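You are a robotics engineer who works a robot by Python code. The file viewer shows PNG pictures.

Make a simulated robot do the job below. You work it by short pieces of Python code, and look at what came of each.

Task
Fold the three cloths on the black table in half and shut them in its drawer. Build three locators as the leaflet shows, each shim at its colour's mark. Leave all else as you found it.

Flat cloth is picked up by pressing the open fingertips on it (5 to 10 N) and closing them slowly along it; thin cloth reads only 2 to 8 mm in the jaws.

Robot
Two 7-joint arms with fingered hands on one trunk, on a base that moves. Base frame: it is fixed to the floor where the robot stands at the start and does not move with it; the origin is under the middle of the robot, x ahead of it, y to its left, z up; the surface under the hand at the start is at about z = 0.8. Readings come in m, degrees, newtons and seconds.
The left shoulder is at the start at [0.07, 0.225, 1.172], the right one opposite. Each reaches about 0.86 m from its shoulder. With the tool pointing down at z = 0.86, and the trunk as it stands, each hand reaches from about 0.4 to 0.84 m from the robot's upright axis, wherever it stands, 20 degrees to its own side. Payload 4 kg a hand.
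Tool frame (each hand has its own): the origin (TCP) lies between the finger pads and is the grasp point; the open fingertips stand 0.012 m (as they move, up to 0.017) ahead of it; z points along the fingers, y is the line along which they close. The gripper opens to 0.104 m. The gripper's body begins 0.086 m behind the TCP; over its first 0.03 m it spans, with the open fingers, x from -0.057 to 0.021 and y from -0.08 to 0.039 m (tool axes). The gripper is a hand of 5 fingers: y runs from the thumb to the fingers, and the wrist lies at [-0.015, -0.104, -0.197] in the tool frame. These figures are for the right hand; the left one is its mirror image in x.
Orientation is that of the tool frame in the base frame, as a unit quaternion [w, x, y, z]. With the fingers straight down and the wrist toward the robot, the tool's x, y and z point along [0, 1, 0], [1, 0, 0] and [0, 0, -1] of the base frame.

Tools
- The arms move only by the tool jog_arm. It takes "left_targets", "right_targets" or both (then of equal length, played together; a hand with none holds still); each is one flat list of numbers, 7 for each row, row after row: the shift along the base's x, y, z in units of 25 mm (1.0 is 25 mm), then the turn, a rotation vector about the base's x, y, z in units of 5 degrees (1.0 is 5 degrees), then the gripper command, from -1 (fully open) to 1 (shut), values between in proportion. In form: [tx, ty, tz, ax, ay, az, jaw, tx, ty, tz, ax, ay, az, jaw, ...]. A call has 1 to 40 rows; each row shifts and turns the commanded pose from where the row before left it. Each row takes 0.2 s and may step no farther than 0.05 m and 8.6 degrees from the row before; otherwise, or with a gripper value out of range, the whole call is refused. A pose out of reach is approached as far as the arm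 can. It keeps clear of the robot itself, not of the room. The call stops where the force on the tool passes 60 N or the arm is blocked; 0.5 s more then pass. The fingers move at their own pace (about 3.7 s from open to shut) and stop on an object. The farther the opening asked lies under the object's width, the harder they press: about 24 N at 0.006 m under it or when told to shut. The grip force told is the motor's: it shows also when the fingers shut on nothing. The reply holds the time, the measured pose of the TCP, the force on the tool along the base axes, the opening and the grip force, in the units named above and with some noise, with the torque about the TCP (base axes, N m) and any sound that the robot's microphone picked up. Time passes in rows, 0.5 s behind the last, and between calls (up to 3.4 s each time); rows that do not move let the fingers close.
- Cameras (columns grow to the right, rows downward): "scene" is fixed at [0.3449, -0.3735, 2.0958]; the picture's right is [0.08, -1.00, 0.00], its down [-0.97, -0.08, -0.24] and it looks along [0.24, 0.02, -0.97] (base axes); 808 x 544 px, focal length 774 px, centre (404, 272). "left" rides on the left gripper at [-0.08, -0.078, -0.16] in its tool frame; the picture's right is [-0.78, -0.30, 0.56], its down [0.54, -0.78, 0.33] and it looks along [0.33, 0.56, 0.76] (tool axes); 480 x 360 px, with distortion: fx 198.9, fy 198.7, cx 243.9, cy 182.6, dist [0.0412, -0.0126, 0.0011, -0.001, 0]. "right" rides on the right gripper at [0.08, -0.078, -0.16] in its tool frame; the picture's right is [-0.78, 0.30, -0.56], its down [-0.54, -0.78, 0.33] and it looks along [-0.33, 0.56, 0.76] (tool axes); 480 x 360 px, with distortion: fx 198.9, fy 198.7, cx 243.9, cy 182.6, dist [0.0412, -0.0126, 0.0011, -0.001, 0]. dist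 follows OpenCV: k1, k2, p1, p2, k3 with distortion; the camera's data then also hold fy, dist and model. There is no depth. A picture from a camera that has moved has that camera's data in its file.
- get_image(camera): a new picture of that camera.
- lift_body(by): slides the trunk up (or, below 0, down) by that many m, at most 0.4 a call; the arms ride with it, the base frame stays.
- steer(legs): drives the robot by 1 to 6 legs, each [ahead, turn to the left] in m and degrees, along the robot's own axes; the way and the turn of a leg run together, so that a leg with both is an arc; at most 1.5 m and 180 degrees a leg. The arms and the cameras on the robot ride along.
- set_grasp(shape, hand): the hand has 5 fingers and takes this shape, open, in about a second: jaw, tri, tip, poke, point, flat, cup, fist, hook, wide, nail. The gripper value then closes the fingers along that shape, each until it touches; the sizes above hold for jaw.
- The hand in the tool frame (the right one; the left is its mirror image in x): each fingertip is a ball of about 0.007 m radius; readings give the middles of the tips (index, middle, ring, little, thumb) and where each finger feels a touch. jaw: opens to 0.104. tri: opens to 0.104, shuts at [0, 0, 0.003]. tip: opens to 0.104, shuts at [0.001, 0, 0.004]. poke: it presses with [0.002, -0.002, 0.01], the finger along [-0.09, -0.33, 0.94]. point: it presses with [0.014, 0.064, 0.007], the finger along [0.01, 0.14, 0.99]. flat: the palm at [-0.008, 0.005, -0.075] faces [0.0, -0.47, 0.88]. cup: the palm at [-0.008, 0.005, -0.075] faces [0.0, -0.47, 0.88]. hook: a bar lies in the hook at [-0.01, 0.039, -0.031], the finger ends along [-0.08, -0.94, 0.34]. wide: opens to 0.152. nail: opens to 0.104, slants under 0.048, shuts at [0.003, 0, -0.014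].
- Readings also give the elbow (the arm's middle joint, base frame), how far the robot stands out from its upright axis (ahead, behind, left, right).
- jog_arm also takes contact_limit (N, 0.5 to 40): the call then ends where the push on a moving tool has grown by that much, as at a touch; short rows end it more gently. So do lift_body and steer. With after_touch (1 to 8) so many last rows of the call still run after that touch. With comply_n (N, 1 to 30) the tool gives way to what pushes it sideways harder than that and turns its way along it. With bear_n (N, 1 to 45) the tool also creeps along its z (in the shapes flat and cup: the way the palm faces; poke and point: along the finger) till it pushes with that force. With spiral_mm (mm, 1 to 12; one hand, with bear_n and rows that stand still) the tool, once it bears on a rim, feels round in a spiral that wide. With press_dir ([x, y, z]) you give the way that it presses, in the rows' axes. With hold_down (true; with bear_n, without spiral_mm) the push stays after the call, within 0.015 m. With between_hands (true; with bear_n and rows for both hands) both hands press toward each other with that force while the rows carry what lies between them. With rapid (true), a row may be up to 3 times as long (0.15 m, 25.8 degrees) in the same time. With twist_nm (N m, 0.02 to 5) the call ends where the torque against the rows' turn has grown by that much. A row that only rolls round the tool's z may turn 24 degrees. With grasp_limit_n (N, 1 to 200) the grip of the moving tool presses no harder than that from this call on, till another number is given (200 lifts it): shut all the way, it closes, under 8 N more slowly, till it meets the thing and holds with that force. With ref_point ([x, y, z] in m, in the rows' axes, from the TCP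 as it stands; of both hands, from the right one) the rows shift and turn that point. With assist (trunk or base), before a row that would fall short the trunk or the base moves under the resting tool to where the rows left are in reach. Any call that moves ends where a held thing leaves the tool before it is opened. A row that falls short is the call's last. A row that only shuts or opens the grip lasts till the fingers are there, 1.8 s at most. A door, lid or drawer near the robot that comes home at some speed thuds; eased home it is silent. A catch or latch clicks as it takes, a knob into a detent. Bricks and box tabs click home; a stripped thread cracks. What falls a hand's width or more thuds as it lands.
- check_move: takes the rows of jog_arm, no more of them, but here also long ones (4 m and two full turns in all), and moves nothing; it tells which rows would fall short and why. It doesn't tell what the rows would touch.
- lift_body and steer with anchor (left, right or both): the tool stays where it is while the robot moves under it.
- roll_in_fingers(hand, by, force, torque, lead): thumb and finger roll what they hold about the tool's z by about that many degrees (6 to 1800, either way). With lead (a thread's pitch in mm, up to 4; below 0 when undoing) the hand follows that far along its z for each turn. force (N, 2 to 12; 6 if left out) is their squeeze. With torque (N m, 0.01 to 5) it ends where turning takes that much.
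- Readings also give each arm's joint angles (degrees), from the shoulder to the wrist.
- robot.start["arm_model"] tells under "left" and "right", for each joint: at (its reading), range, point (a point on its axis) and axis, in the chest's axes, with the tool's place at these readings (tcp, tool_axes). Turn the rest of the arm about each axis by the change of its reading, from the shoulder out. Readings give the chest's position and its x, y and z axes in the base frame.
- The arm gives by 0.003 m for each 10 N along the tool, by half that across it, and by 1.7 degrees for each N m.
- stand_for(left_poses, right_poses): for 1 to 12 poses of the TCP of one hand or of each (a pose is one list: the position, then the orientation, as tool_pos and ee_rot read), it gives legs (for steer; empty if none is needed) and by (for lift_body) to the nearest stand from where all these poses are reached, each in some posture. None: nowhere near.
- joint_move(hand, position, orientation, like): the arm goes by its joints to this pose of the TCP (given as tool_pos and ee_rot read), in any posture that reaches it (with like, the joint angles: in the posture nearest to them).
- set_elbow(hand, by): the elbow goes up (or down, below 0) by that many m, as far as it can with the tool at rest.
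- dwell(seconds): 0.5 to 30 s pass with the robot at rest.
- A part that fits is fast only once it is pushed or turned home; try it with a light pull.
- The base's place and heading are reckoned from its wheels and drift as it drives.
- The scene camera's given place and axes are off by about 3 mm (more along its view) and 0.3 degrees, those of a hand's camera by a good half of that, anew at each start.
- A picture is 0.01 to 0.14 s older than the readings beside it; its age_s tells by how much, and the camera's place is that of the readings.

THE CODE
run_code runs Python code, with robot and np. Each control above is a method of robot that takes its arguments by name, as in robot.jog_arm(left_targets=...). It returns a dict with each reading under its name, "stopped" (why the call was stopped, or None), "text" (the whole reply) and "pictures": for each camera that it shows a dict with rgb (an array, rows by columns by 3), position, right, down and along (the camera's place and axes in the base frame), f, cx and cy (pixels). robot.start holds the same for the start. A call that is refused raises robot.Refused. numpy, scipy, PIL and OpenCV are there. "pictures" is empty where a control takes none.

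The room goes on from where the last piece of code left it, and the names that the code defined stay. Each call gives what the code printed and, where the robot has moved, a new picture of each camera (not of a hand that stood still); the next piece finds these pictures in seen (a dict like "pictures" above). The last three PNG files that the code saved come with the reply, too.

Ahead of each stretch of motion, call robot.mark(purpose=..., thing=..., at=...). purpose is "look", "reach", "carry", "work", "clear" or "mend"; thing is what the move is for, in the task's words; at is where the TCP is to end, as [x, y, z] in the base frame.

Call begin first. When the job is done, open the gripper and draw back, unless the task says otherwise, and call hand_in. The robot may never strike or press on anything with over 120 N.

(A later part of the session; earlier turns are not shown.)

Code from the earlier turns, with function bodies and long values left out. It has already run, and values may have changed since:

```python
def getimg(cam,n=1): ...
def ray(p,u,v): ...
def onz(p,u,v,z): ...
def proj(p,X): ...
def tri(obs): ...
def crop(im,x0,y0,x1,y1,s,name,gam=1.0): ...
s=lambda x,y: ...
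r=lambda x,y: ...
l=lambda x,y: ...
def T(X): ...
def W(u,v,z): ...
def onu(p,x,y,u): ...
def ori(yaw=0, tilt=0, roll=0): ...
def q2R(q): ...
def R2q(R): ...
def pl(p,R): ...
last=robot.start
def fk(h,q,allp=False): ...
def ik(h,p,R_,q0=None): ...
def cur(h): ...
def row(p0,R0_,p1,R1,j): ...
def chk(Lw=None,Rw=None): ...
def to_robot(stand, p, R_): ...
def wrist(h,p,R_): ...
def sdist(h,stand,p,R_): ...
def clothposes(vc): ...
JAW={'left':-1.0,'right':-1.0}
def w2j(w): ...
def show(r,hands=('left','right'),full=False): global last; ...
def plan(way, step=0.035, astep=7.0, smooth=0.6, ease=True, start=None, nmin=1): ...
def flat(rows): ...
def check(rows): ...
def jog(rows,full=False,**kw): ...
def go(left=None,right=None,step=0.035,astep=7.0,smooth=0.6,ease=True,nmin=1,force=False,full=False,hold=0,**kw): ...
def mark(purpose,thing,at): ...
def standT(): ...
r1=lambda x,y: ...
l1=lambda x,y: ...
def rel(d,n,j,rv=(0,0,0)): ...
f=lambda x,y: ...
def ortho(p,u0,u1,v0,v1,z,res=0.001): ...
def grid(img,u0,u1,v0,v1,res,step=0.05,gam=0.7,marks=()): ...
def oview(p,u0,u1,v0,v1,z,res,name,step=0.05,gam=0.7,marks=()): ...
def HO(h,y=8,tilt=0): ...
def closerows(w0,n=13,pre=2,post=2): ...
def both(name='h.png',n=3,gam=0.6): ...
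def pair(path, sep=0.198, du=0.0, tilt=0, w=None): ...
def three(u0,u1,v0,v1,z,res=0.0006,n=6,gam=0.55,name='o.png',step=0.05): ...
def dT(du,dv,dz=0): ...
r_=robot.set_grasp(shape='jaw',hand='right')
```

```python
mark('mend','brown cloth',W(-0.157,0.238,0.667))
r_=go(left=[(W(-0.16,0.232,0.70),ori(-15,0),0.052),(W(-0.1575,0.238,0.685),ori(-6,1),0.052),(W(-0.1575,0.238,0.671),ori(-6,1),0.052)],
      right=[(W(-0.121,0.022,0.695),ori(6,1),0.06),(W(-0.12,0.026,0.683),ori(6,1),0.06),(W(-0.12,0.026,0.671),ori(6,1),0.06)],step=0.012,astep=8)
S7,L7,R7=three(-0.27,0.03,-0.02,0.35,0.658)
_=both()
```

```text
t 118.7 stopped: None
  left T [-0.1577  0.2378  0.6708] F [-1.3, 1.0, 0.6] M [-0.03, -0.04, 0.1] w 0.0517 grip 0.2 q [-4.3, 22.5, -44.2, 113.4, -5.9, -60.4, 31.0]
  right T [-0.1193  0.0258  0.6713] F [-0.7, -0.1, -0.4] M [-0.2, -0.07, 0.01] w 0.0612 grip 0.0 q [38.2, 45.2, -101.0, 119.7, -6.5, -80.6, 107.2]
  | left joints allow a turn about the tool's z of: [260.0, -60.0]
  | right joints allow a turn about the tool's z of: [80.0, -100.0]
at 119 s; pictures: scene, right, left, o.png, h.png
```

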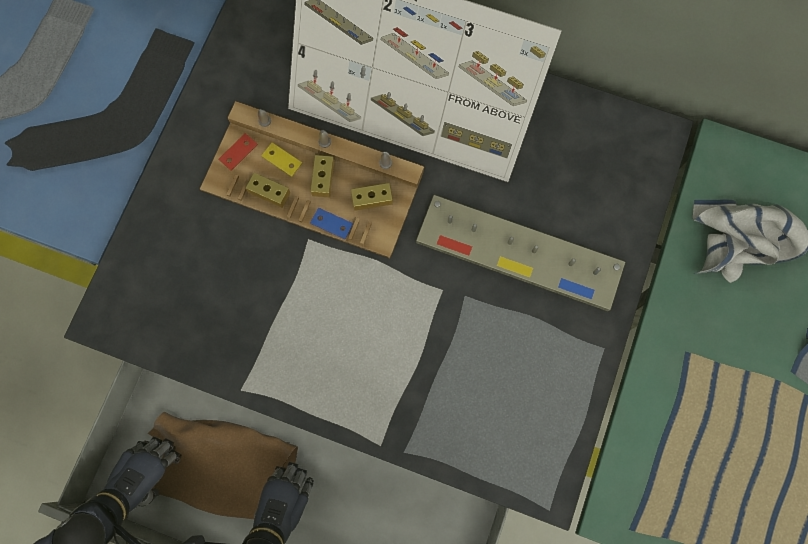

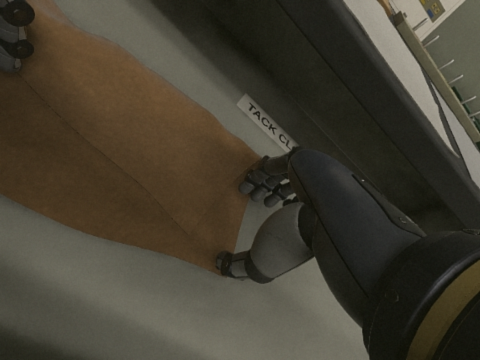

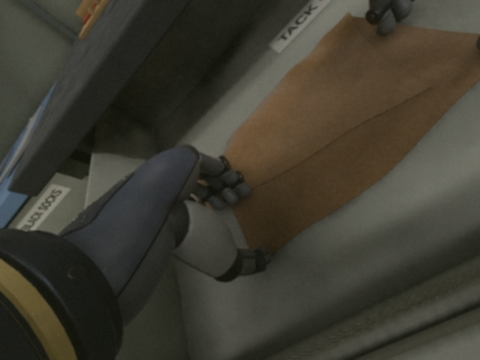

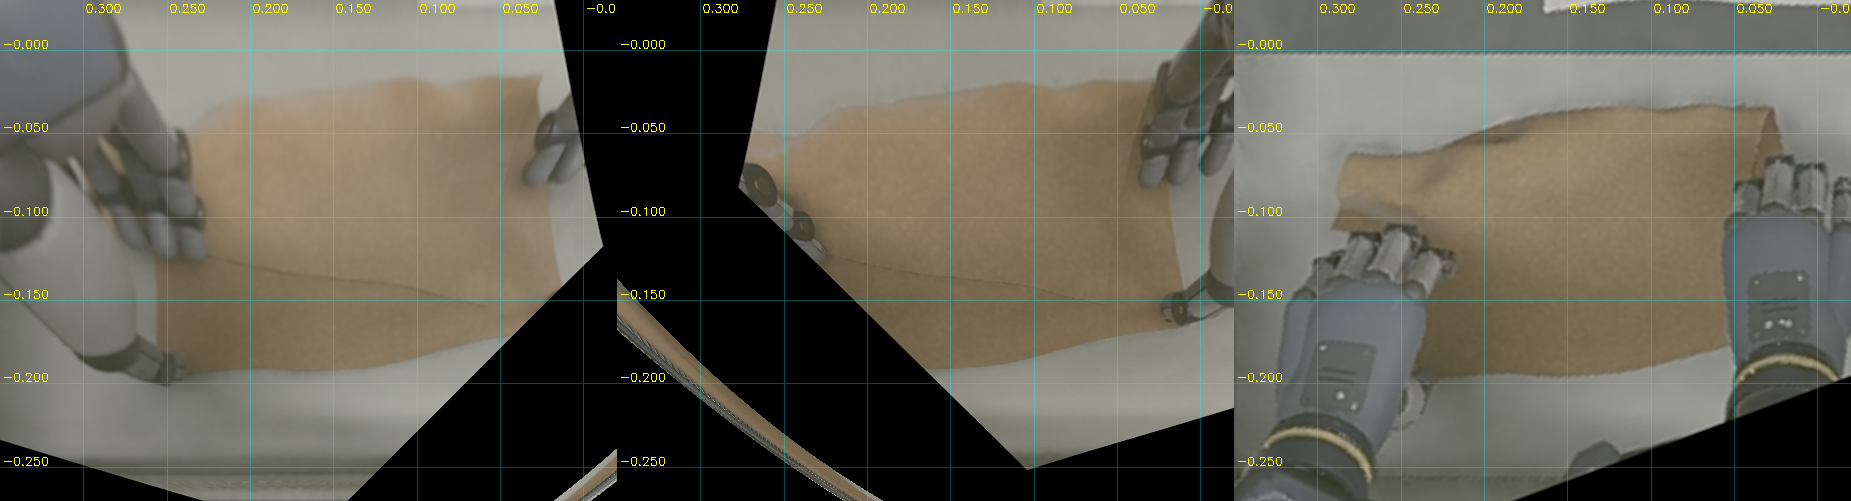

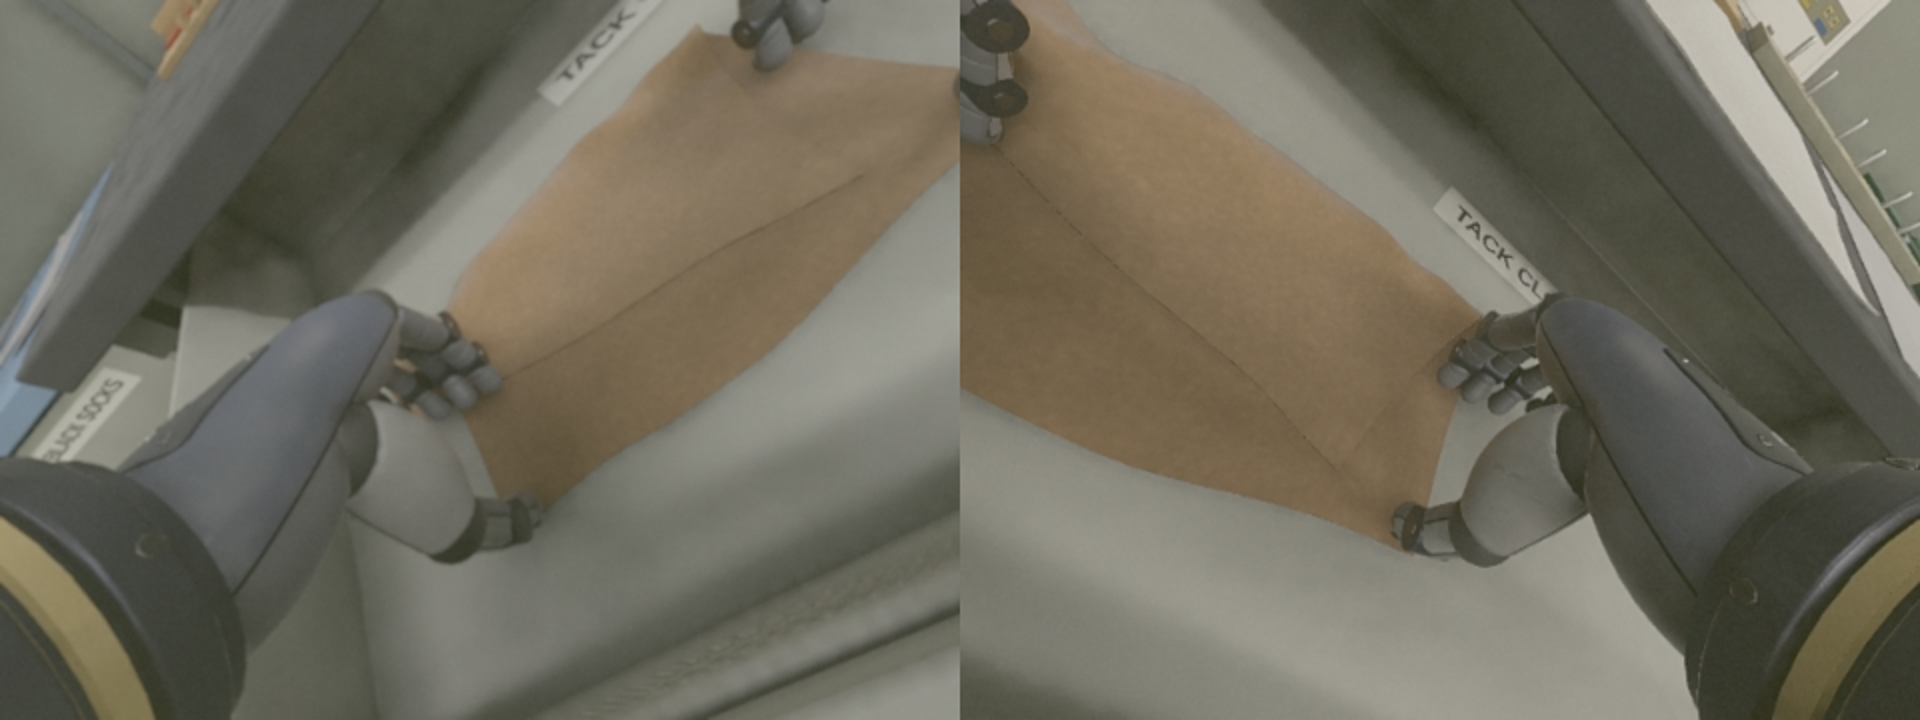

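```python
n=12
sh=list(dT(-0.0015,0.003)/0.025)+[0,0,0.6]
rl=[sh+[w2j(0.052)]]+closerows(0.052,n,4,2); rr=closerows(0.06,n,5,2)
r_=jog({'left':rl,'right':rr},bear_n=8)
print(last['left_fingertips'],last['right_fingertips'])
S7,L7,R7=three(-0.27,0.03,-0.02,0.35,0.658)
_=both()
```

```text
t 125.9 stopped: stopped in row 17 (right hand): the held thing left the tool; the commanded pose is now the measured one
  left T [-0.1573  0.2413  0.6672] F [-0.3, -1.2, 2.2] M [0.24, -0.06, 0.03] w 0.0069 grip 24.0 q [-5.6, 21.5, -42.9, 112.8, -8.0, -60.1, 33.0]
  right T [-0.1184  0.0276  0.6675] F [-0.5, 2.0, 5.8] M [-0.5, 0.14, -0.25] w 0.0 grip 0.0 q [37.3, 44.9, -100.5, 118.8, -7.6, -80.1, 107.3]
  | left_mean force: [-0.49, -0.98, 7.63]
  | right_mean force: [0.44, -0.35, 7.48]
  | left joints allow a turn about the tool's z of: [260.0, -50.0]
  | right joints allow a turn about the tool's z of: [60.0, -100.0]
  | stopped in row 17 (right hand): the held thing left the tool; the commanded pose is now the measured one
[[-0.0053, 0.0112, 0.0042], [0.0098, 0.0102, 0.0036], [0.0267, 0.0068, -0.0001], [0.043, 0.008, -0.0127], [-0.0024, -0.0027, -0.0006]] [[0.0064, 0.0083, 0.0033], [-0.0111, 0.0048, 0.0047], [-0.0285, 0.0016, 0.0004], [-0.0423, 0.0028, -0.012], [-0.0013, -0.0031, 0.0033]]
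at 126 s; pictures: scene, right, left, o.png, h.png
```

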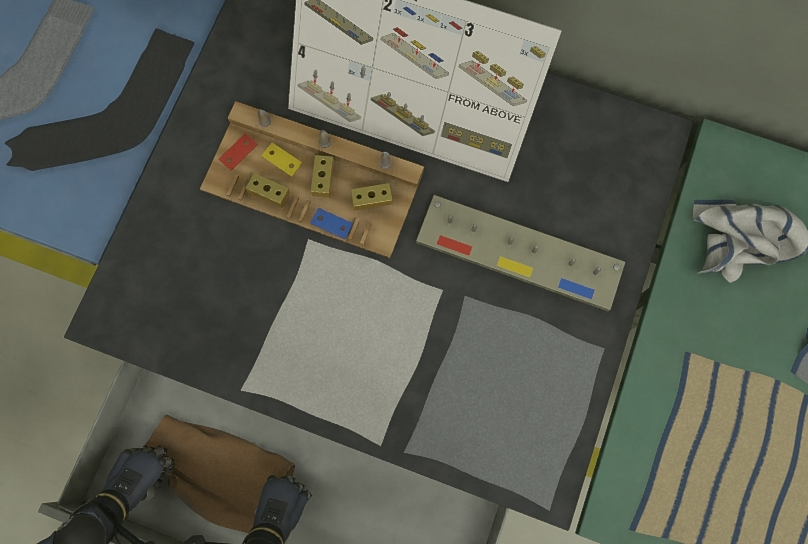

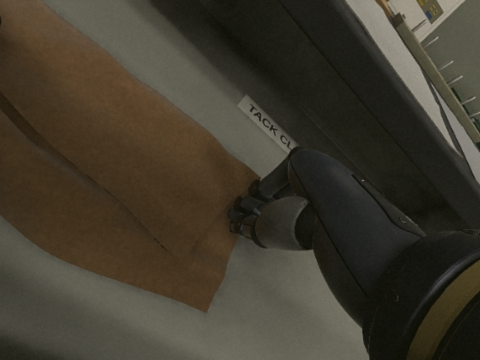

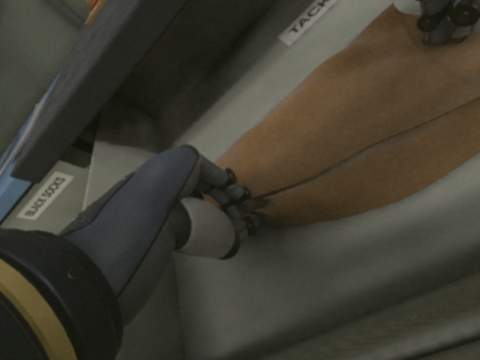

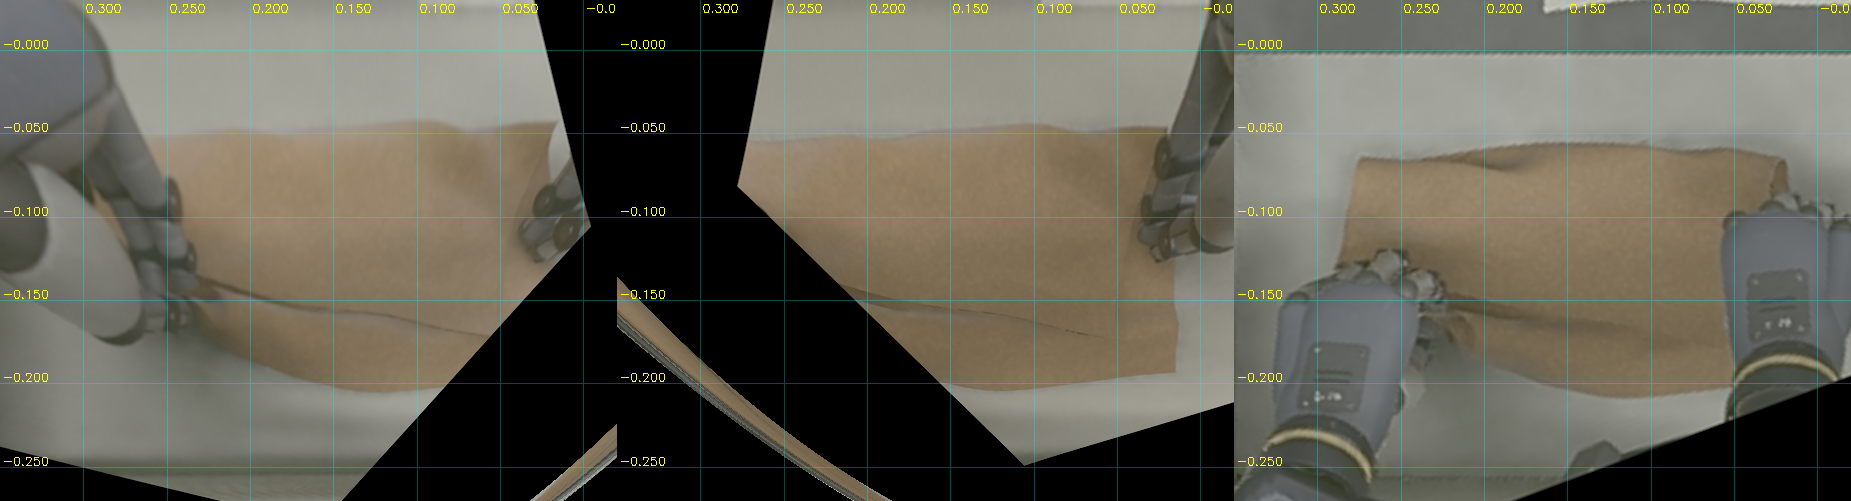

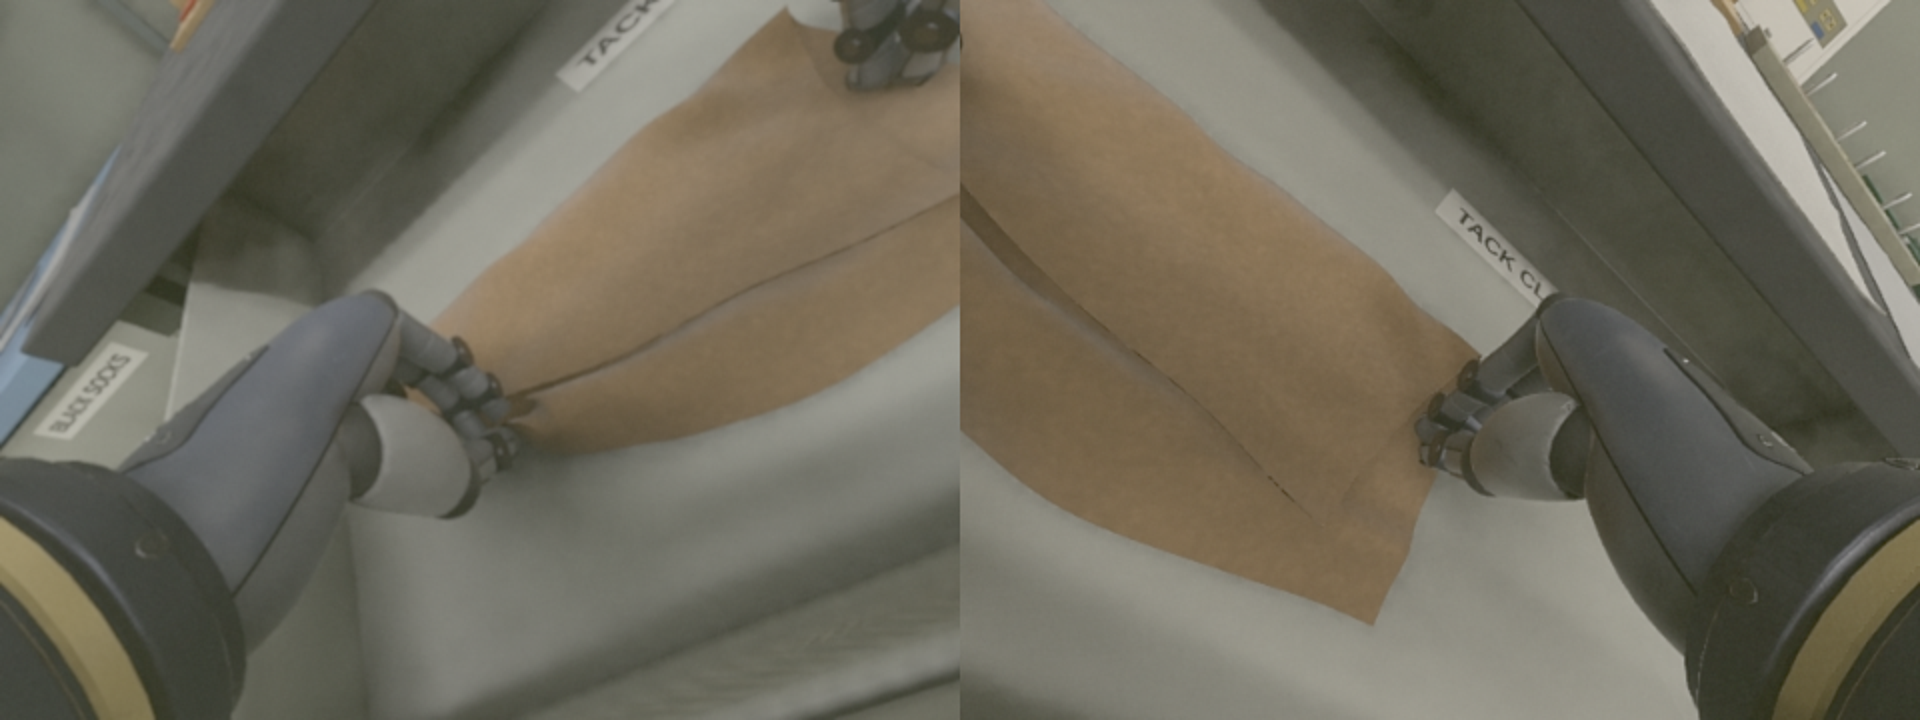

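```python
JAW['left']=1.0; JAW['right']=1.0
mark('mend','brown cloth',W(-0.142,0.029,0.667))
r_=jog({'right':rel([0,0,0.014],1,1.0)})
r_=go(right=[(W(-0.135,0.028,0.684),ori(2,2),0.076),(W(-0.141,0.029,0.672),ori(1,2),0.076)],step=0.006)
S7,L7,R7=three(-0.27,0.03,-0.02,0.35,0.658)
print(last['right_fingertips'])
```

```text
t 127.0 stopped: None
  right T [-0.1187  0.0272  0.6799] F [-1.0, 0.3, -0.8] M [-0.25, 0.07, 0.01] w 0.0 grip 24.3 q [37.8, 45.6, -99.8, 121.1, -6.5, -81.5, 106.2]
  | right joints allow a turn about the tool's z of: [80.0, -100.0]
t 128.9 stopped: None
  right T [-0.1415  0.0289  0.6711] F [1.1, 0.9, 0.3] M [-0.09, 0.33, -0.09] w 0.0789 grip 0.0 q [33.3, 42.1, -99.3, 120.4, -9.6, -88.7, 110.5]
  | right joints allow a turn about the tool's z of: [60.0, -100.0]
[[0.0059, 0.045, 0.0036], [-0.0103, 0.0449, 0.004], [-0.0285, 0.0458, 0.0], [-0.0426, 0.0464, -0.0139], [0.0003, -0.0464, 0.0024]]
at 129 s; pictures: scene, right, o.png
```

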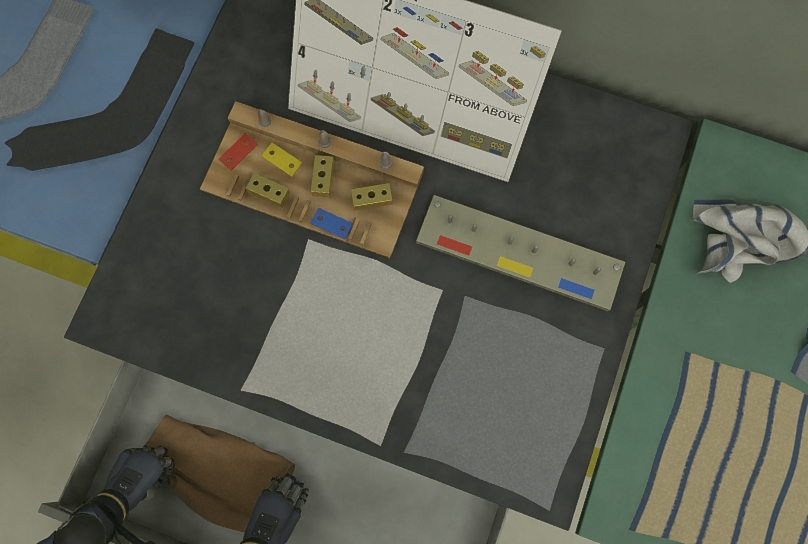

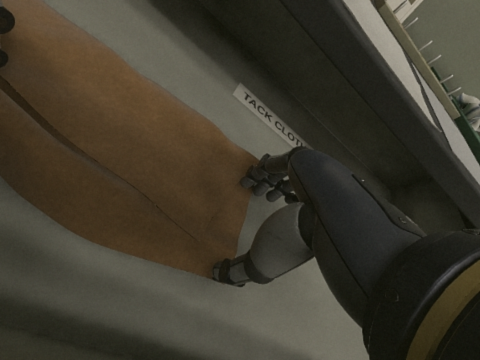

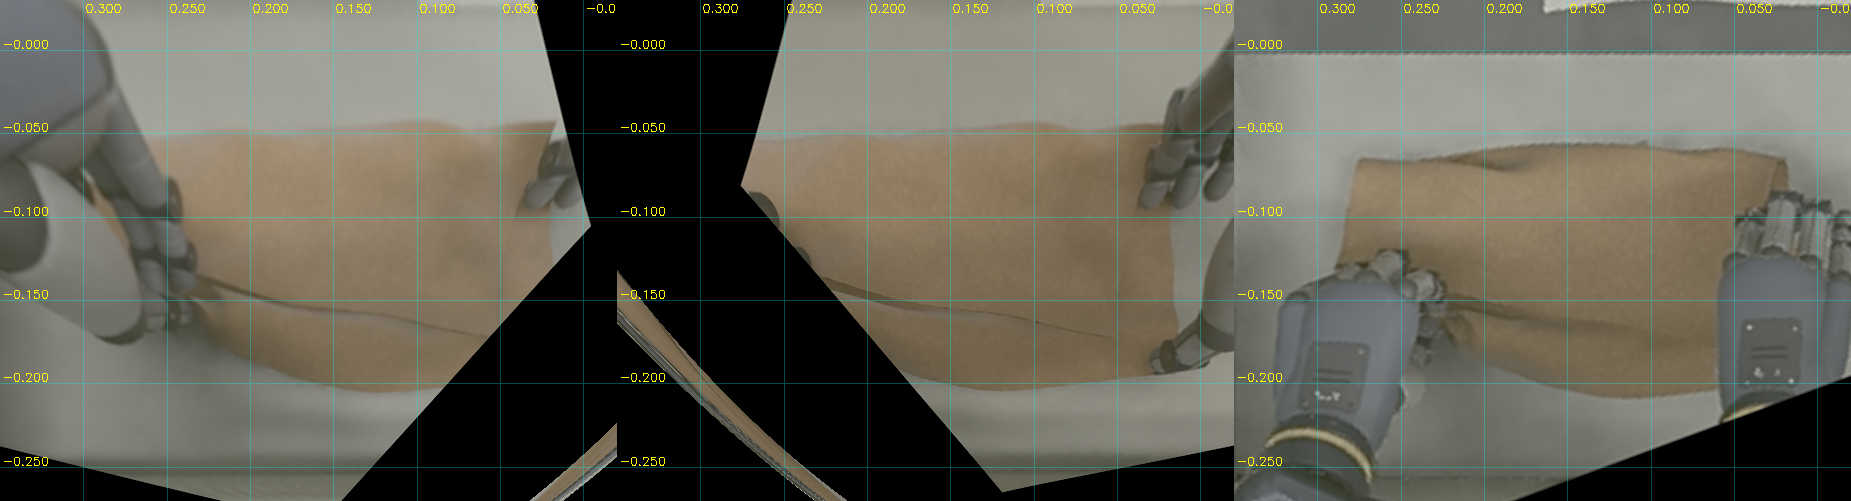

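```python
r_=jog({'right':closerows(0.076,14,5,2)},bear_n=8)
print(last['right_fingertips'])
_=both()
```

```text
t 131.4 stopped: stopped in row 8 (right hand): the held thing left the tool; the commanded pose is now the measured one
  right T [-0.1406  0.0302  0.6682] F [-0.1, 0.0, 3.1] M [0.06, 0.21, -0.06] w 0.058 grip 0.1 q [33.2, 42.0, -98.8, 119.9, -8.8, -87.8, 110.1]
  | left_mean force: [-0.28, -0.91, 2.78]
  | right_mean force: [-0.57, 0.65, 5.75]
  | right joints allow a turn about the tool's z of: [70.0, -100.0]
  | stopped in row 8 (right hand): the held thing left the tool; the commanded pose is now the measured one
[[0.0061, 0.0383, 0.0048], [-0.0112, 0.0376, 0.0037], [-0.028, 0.0374, 0.0002], [-0.0419, 0.035, -0.0099], [0.0002, -0.037, 0.0029]]
at 132 s; pictures: scene, right, h.png
```

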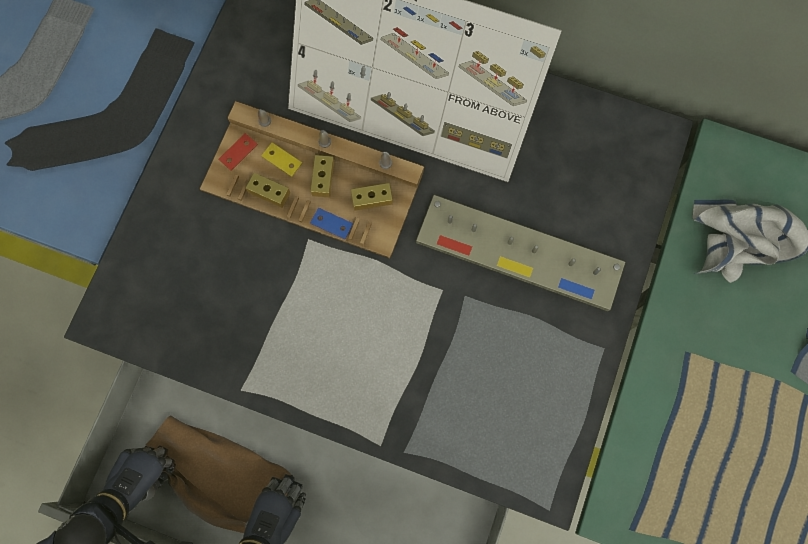

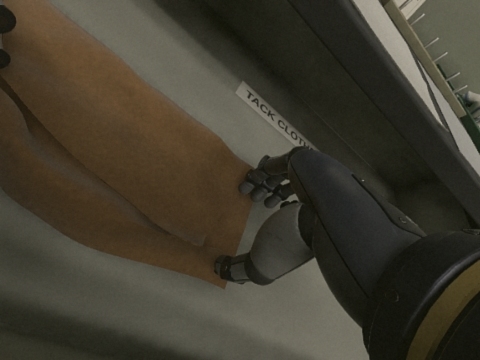

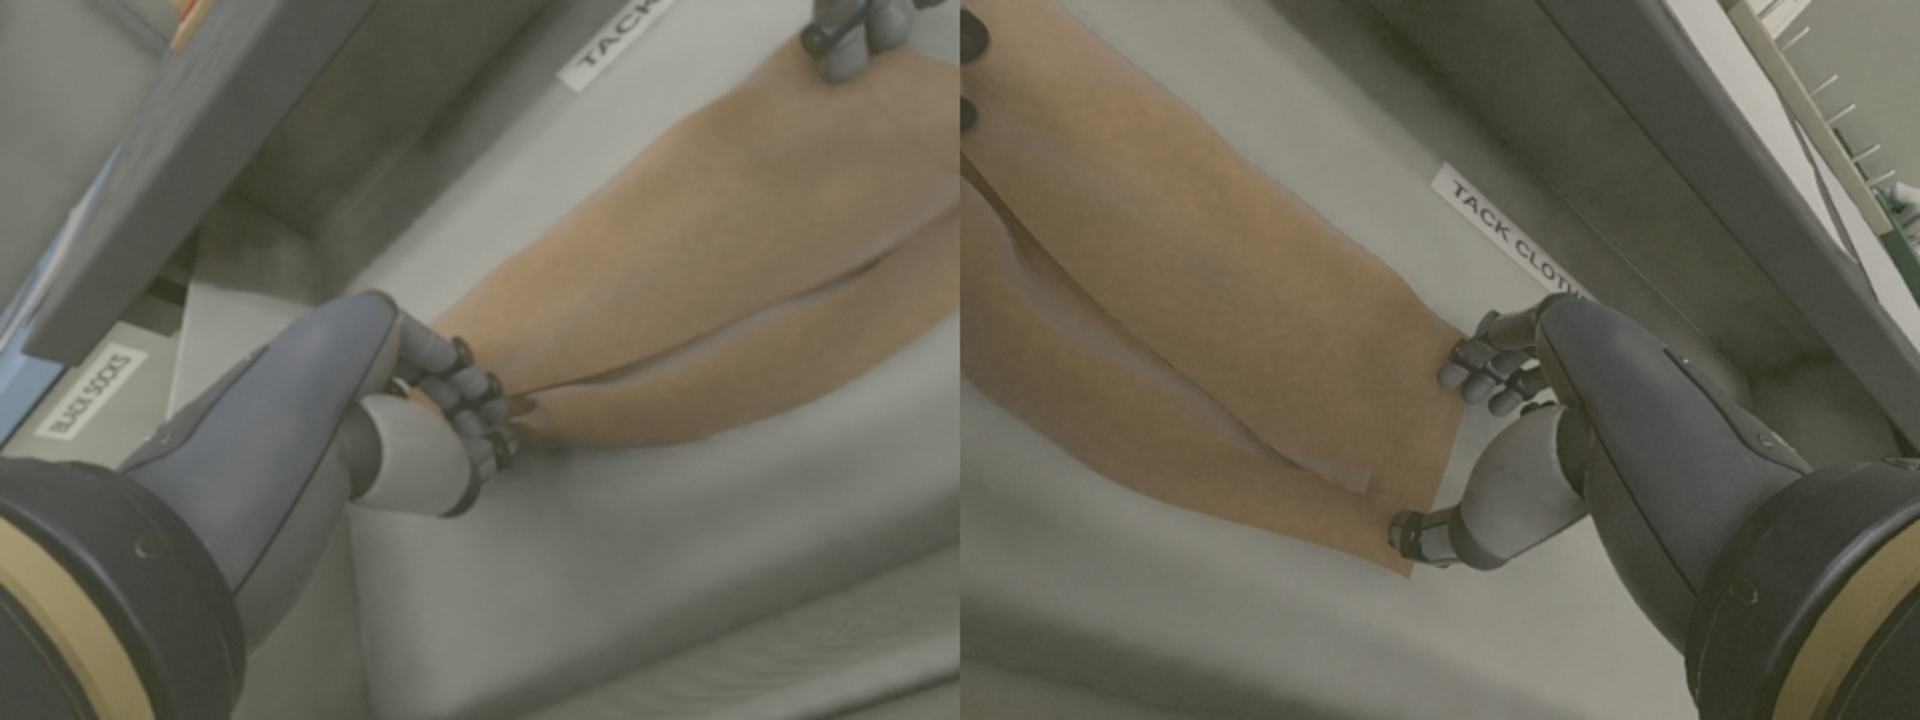

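```python
r_=jog({'right':closerows(0.058,11,4,2)},bear_n=10)
print(last['right_fingertips'])
_=both()
```

```text
t 139.1 stopped: None
  right T [-0.1396  0.0314  0.6674] F [0.2, -0.3, 11.0] M [-0.17, -0.15, -0.11] w 0.0069 grip 24.4 q [32.7, 41.9, -98.5, 119.5, -9.9, -87.6, 110.3]
  | left_mean force: [-0.11, -1.47, 1.17]
  | right_mean force: [-0.23, 0.11, 9.92]
  | right joints allow a turn about the tool's z of: [50.0, -110.0]
[[0.0064, 0.0107, 0.0037], [-0.0112, 0.0074, 0.001], [-0.028, 0.0059, 0.0], [-0.0433, 0.0078, -0.0121], [-0.001, 0.002, -0.0022]]
at 139 s; pictures: scene, right, h.png
```

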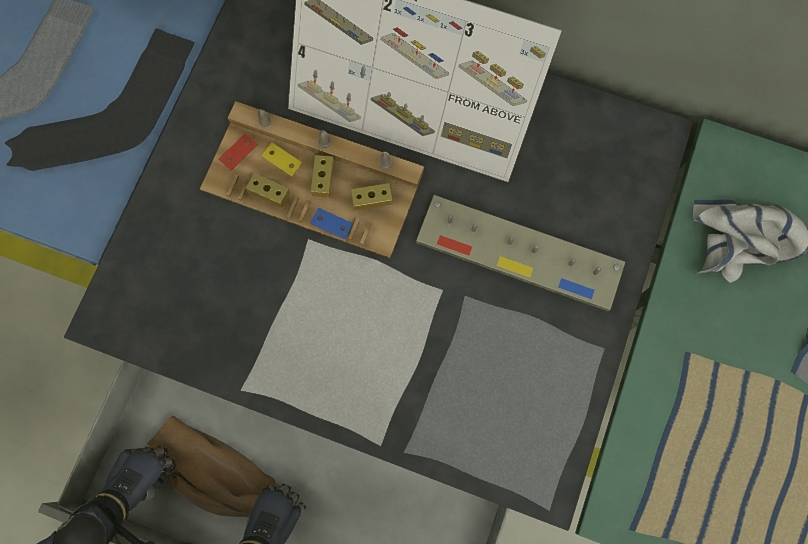

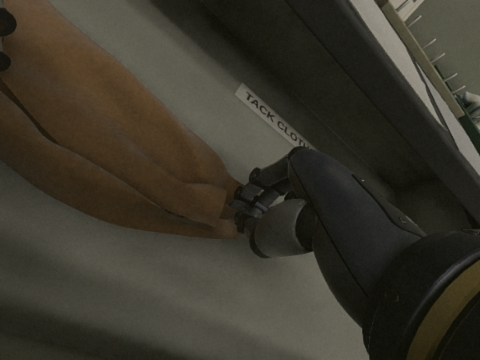

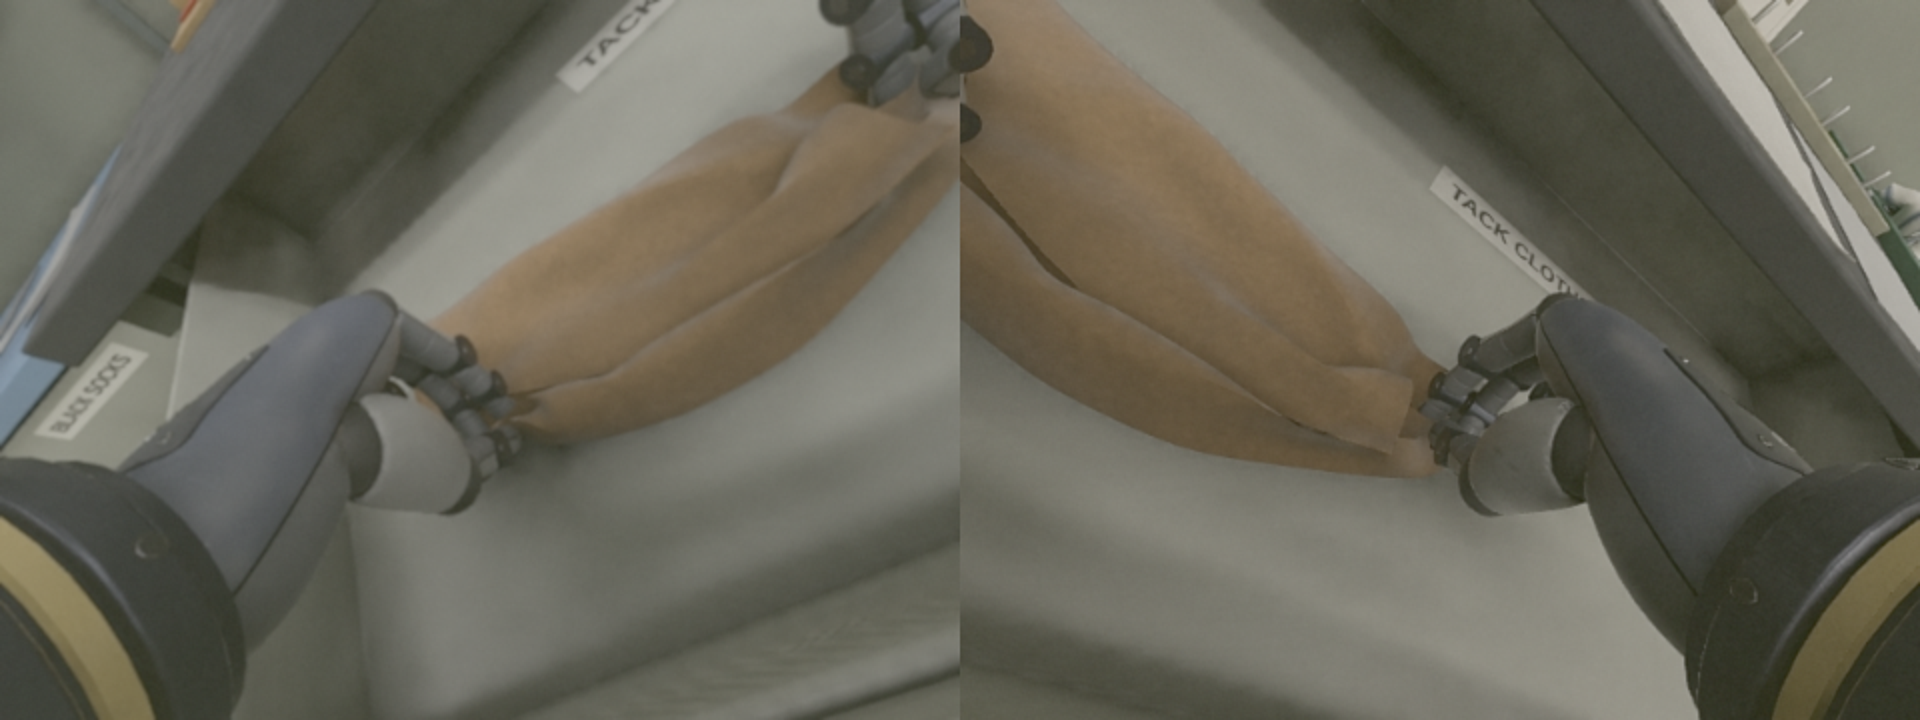

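```python
JAW['right']=1.0
mark('mend','brown cloth',W(-0.16,0.03,0.93))
r_=robot.lift_body(by=0.13); show(r_)
_=both()
```

```text
t 141.5 stopped: None
  left T [-0.157   0.2414  0.7965] F [-1.2, -0.1, 0.9] M [0.13, -0.14, 0.02] w 0.0035 grip 24.1 q [-5.6, 21.4, -42.8, 112.7, -7.9, -60.1, 32.8]
  right T [-0.1405  0.0299  0.7921] F [-0.4, 1.1, -0.1] M [0.01, 0.11, -0.06] w 0.0025 grip 23.7 q [32.5, 41.8, -98.7, 118.8, -9.6, -87.0, 110.4]
at 142 s; pictures: scene, right, left, h.png
```

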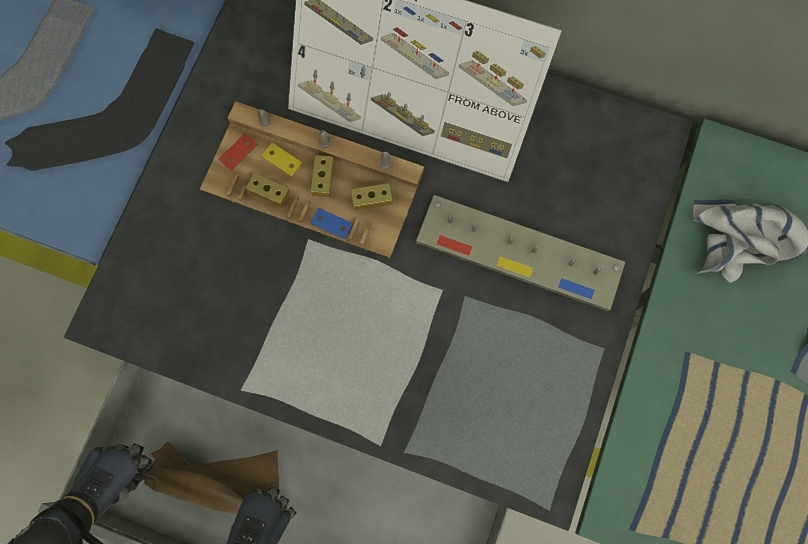

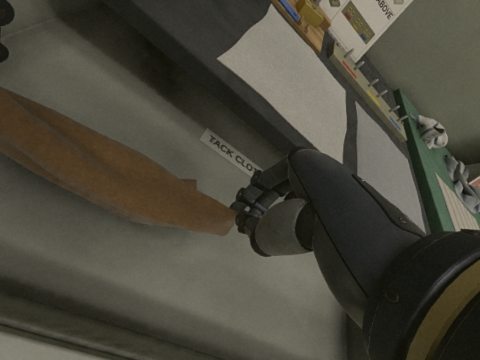

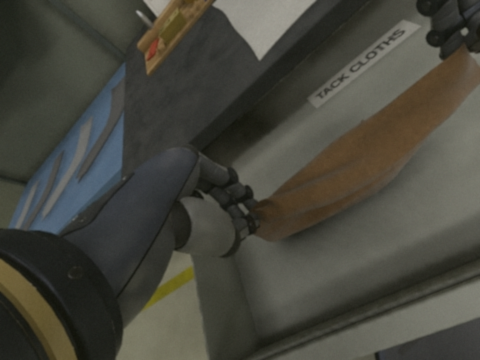

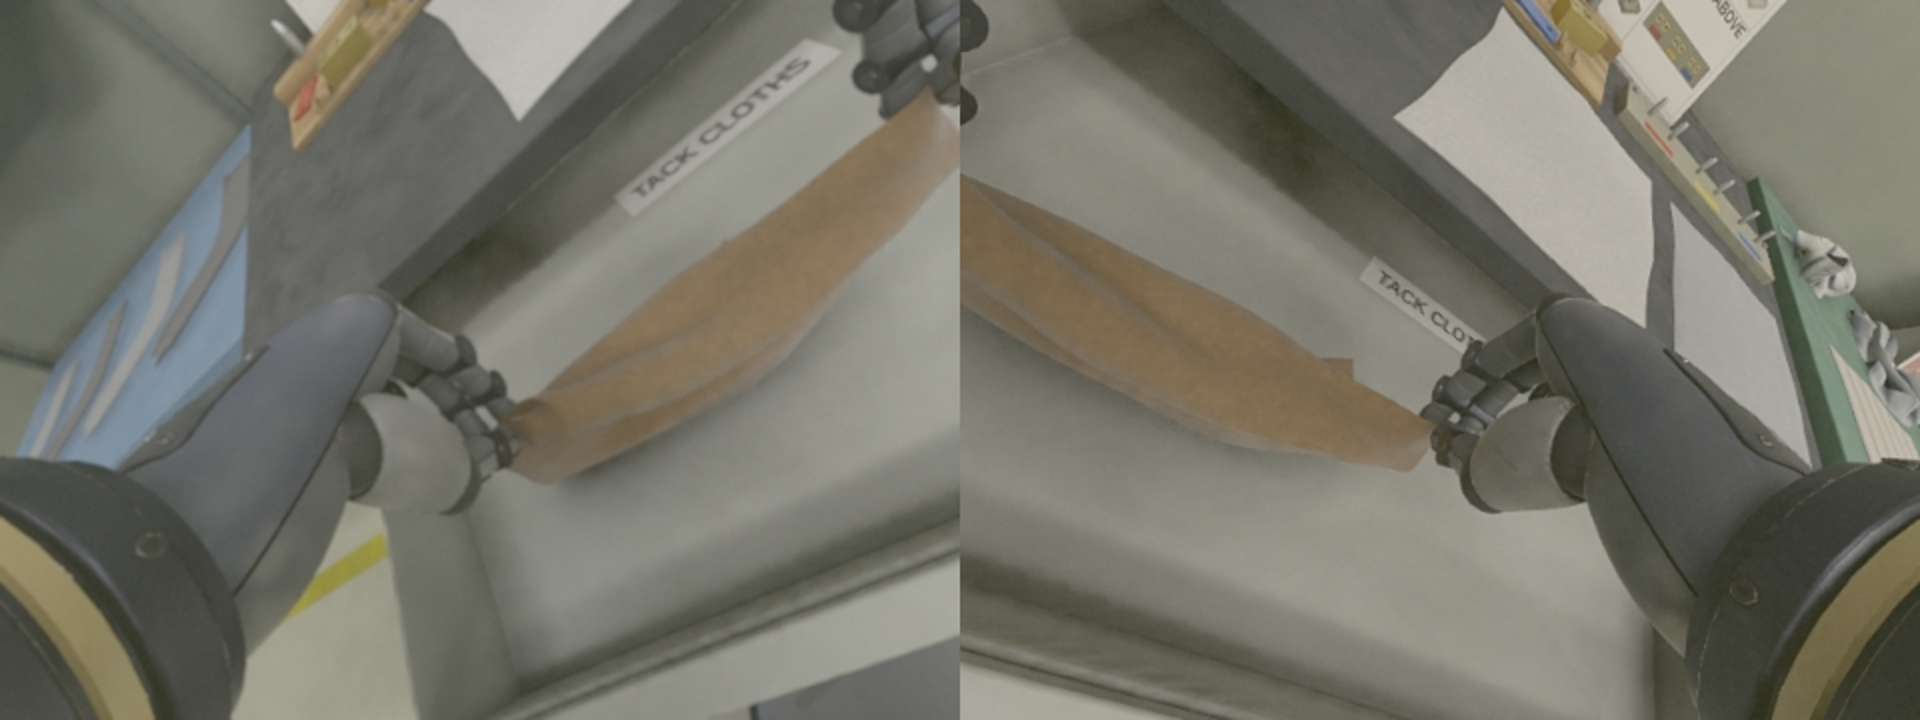

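```python
S8=getimg('scene',8); L8=getimg('left',8); R8=getimg('right',8)
crop(S8['rgb'],110,420,310,544,7,'s.png',0.5)
a=np.hstack([L8['rgb'][150:290,210:350],R8['rgb'][150:290,140:280]]); crop(a,0,0,280,140,6,'h.png',0.5)
print(last['left_fingertips'],last['right_fingertips'])
print(T(onz(S8,277,451,0.657)),T(onz(S8,165,443,0.657)))
```

```text
[[-0.0084, 0.0121, 0.0048], [0.0108, 0.0102, 0.004], [0.0276, 0.0043, -0.0006], [0.044, 0.0064, -0.0126], [-0.0027, -0.0026, 0.0015]] [[0.0063, 0.0106, 0.0039], [-0.0108, 0.0069, 0.002], [-0.0283, 0.0036, -0.0001], [-0.0431, 0.006, -0.0118], [-0.0021, 0.0032, -0.0012]]
[-0.0542  0.0597  0.657 ] [-0.1118  0.2559  0.657 ]
at 142 s; pictures: s.png, h.png
```

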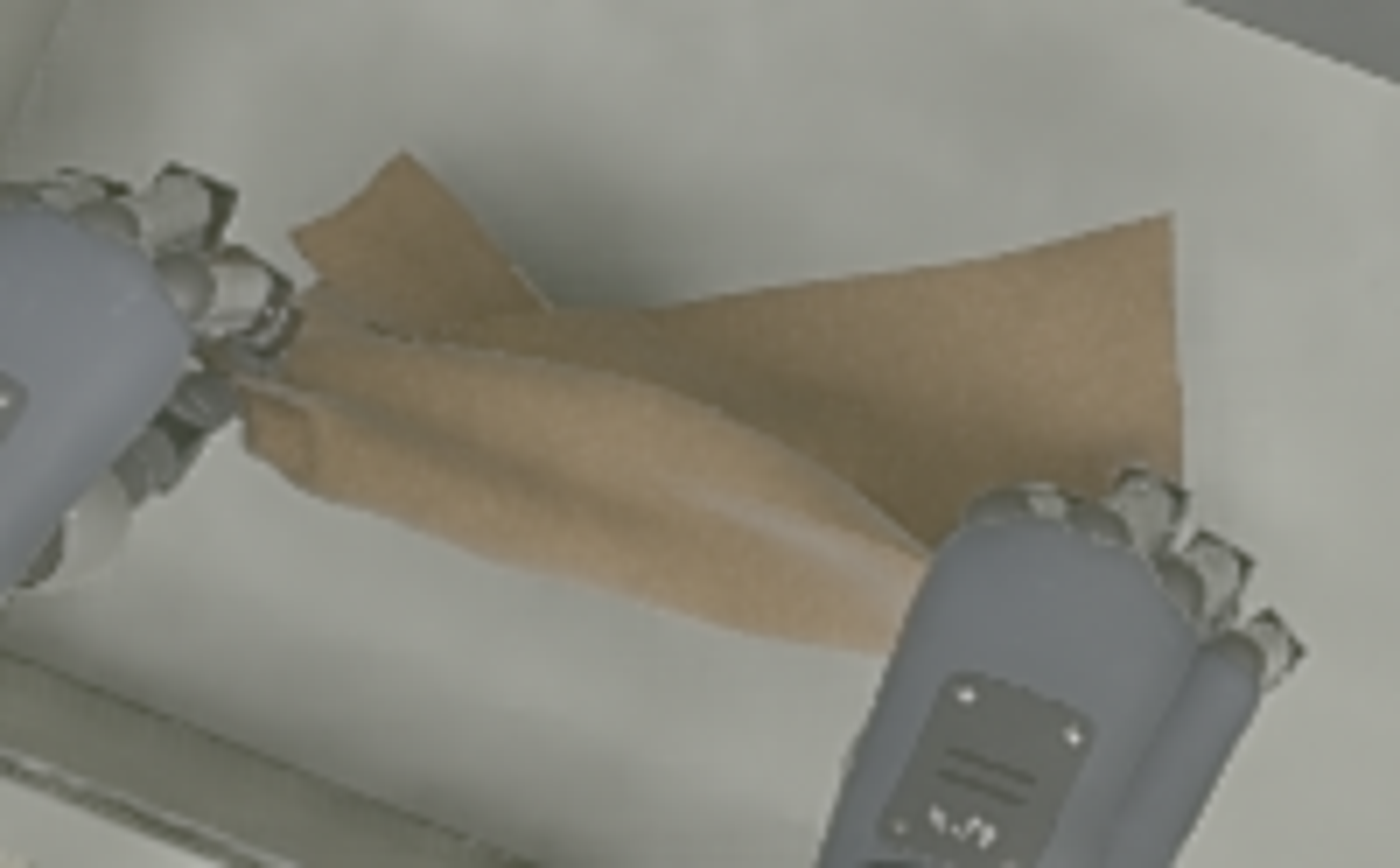

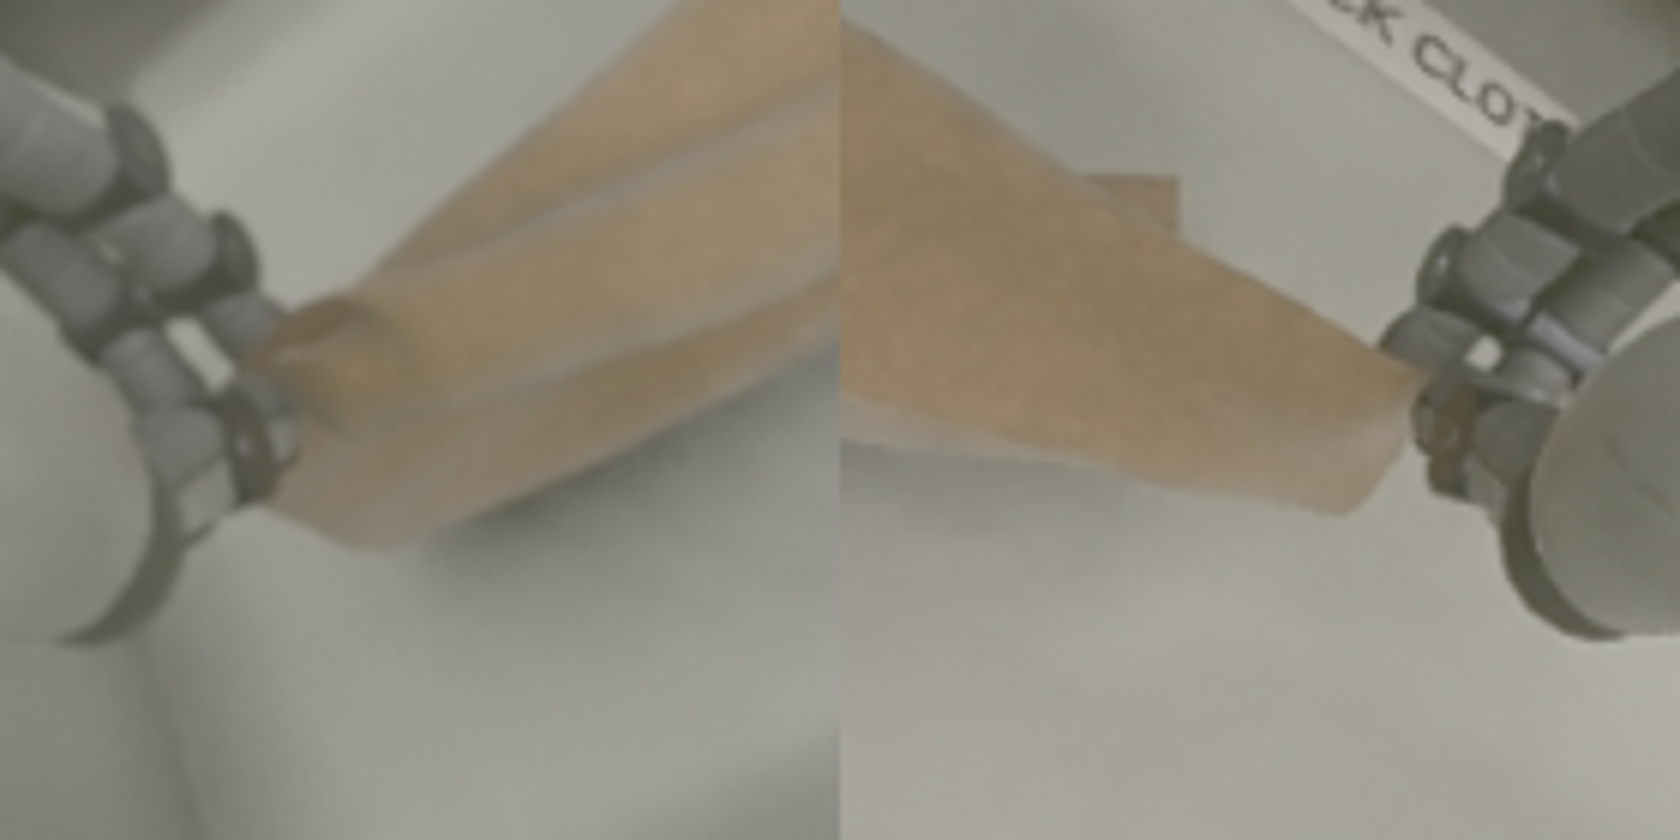

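```python
mark('mend','brown cloth',W(-0.175,0.06,0.935))
r_=go(left=[(W(-0.15,0.258,0.87),ori(-6)),(W(-0.175,0.272,0.935),ori(-8))],right=[(W(-0.14,0.046,0.87),ori(5)),(W(-0.175,0.060,0.935),ori(8))],step=0.018)
S8=getimg('scene',8); L8,R8=both()
crop(S8['rgb'],50,420,290,544,6,'s.png',0.5)
```

```text
t 144.5 stopped: None
  left T [-0.1751  0.272   0.9355] F [-0.6, -0.4, 0.1] M [0.13, -0.09, 0.17] w 0.0035 grip 24.1 q [0.6, 28.3, -36.9, 136.9, 8.5, -83.7, 25.8]
  right T [-0.1751  0.0606  0.936 ] F [0.4, 0.5, -1.2] M [-0.1, 0.09, -0.11] w 0.0025 grip 24.2 q [40.7, 38.6, -93.9, 143.1, 1.6, -108.9, 99.4]
  | left joints allow a turn about the tool's z of: [260.0, -70.0]
  | right joints allow a turn about the tool's z of: [0.0, 0.0]
at 145 s; pictures: scene, right, left, h.png, s.png
```

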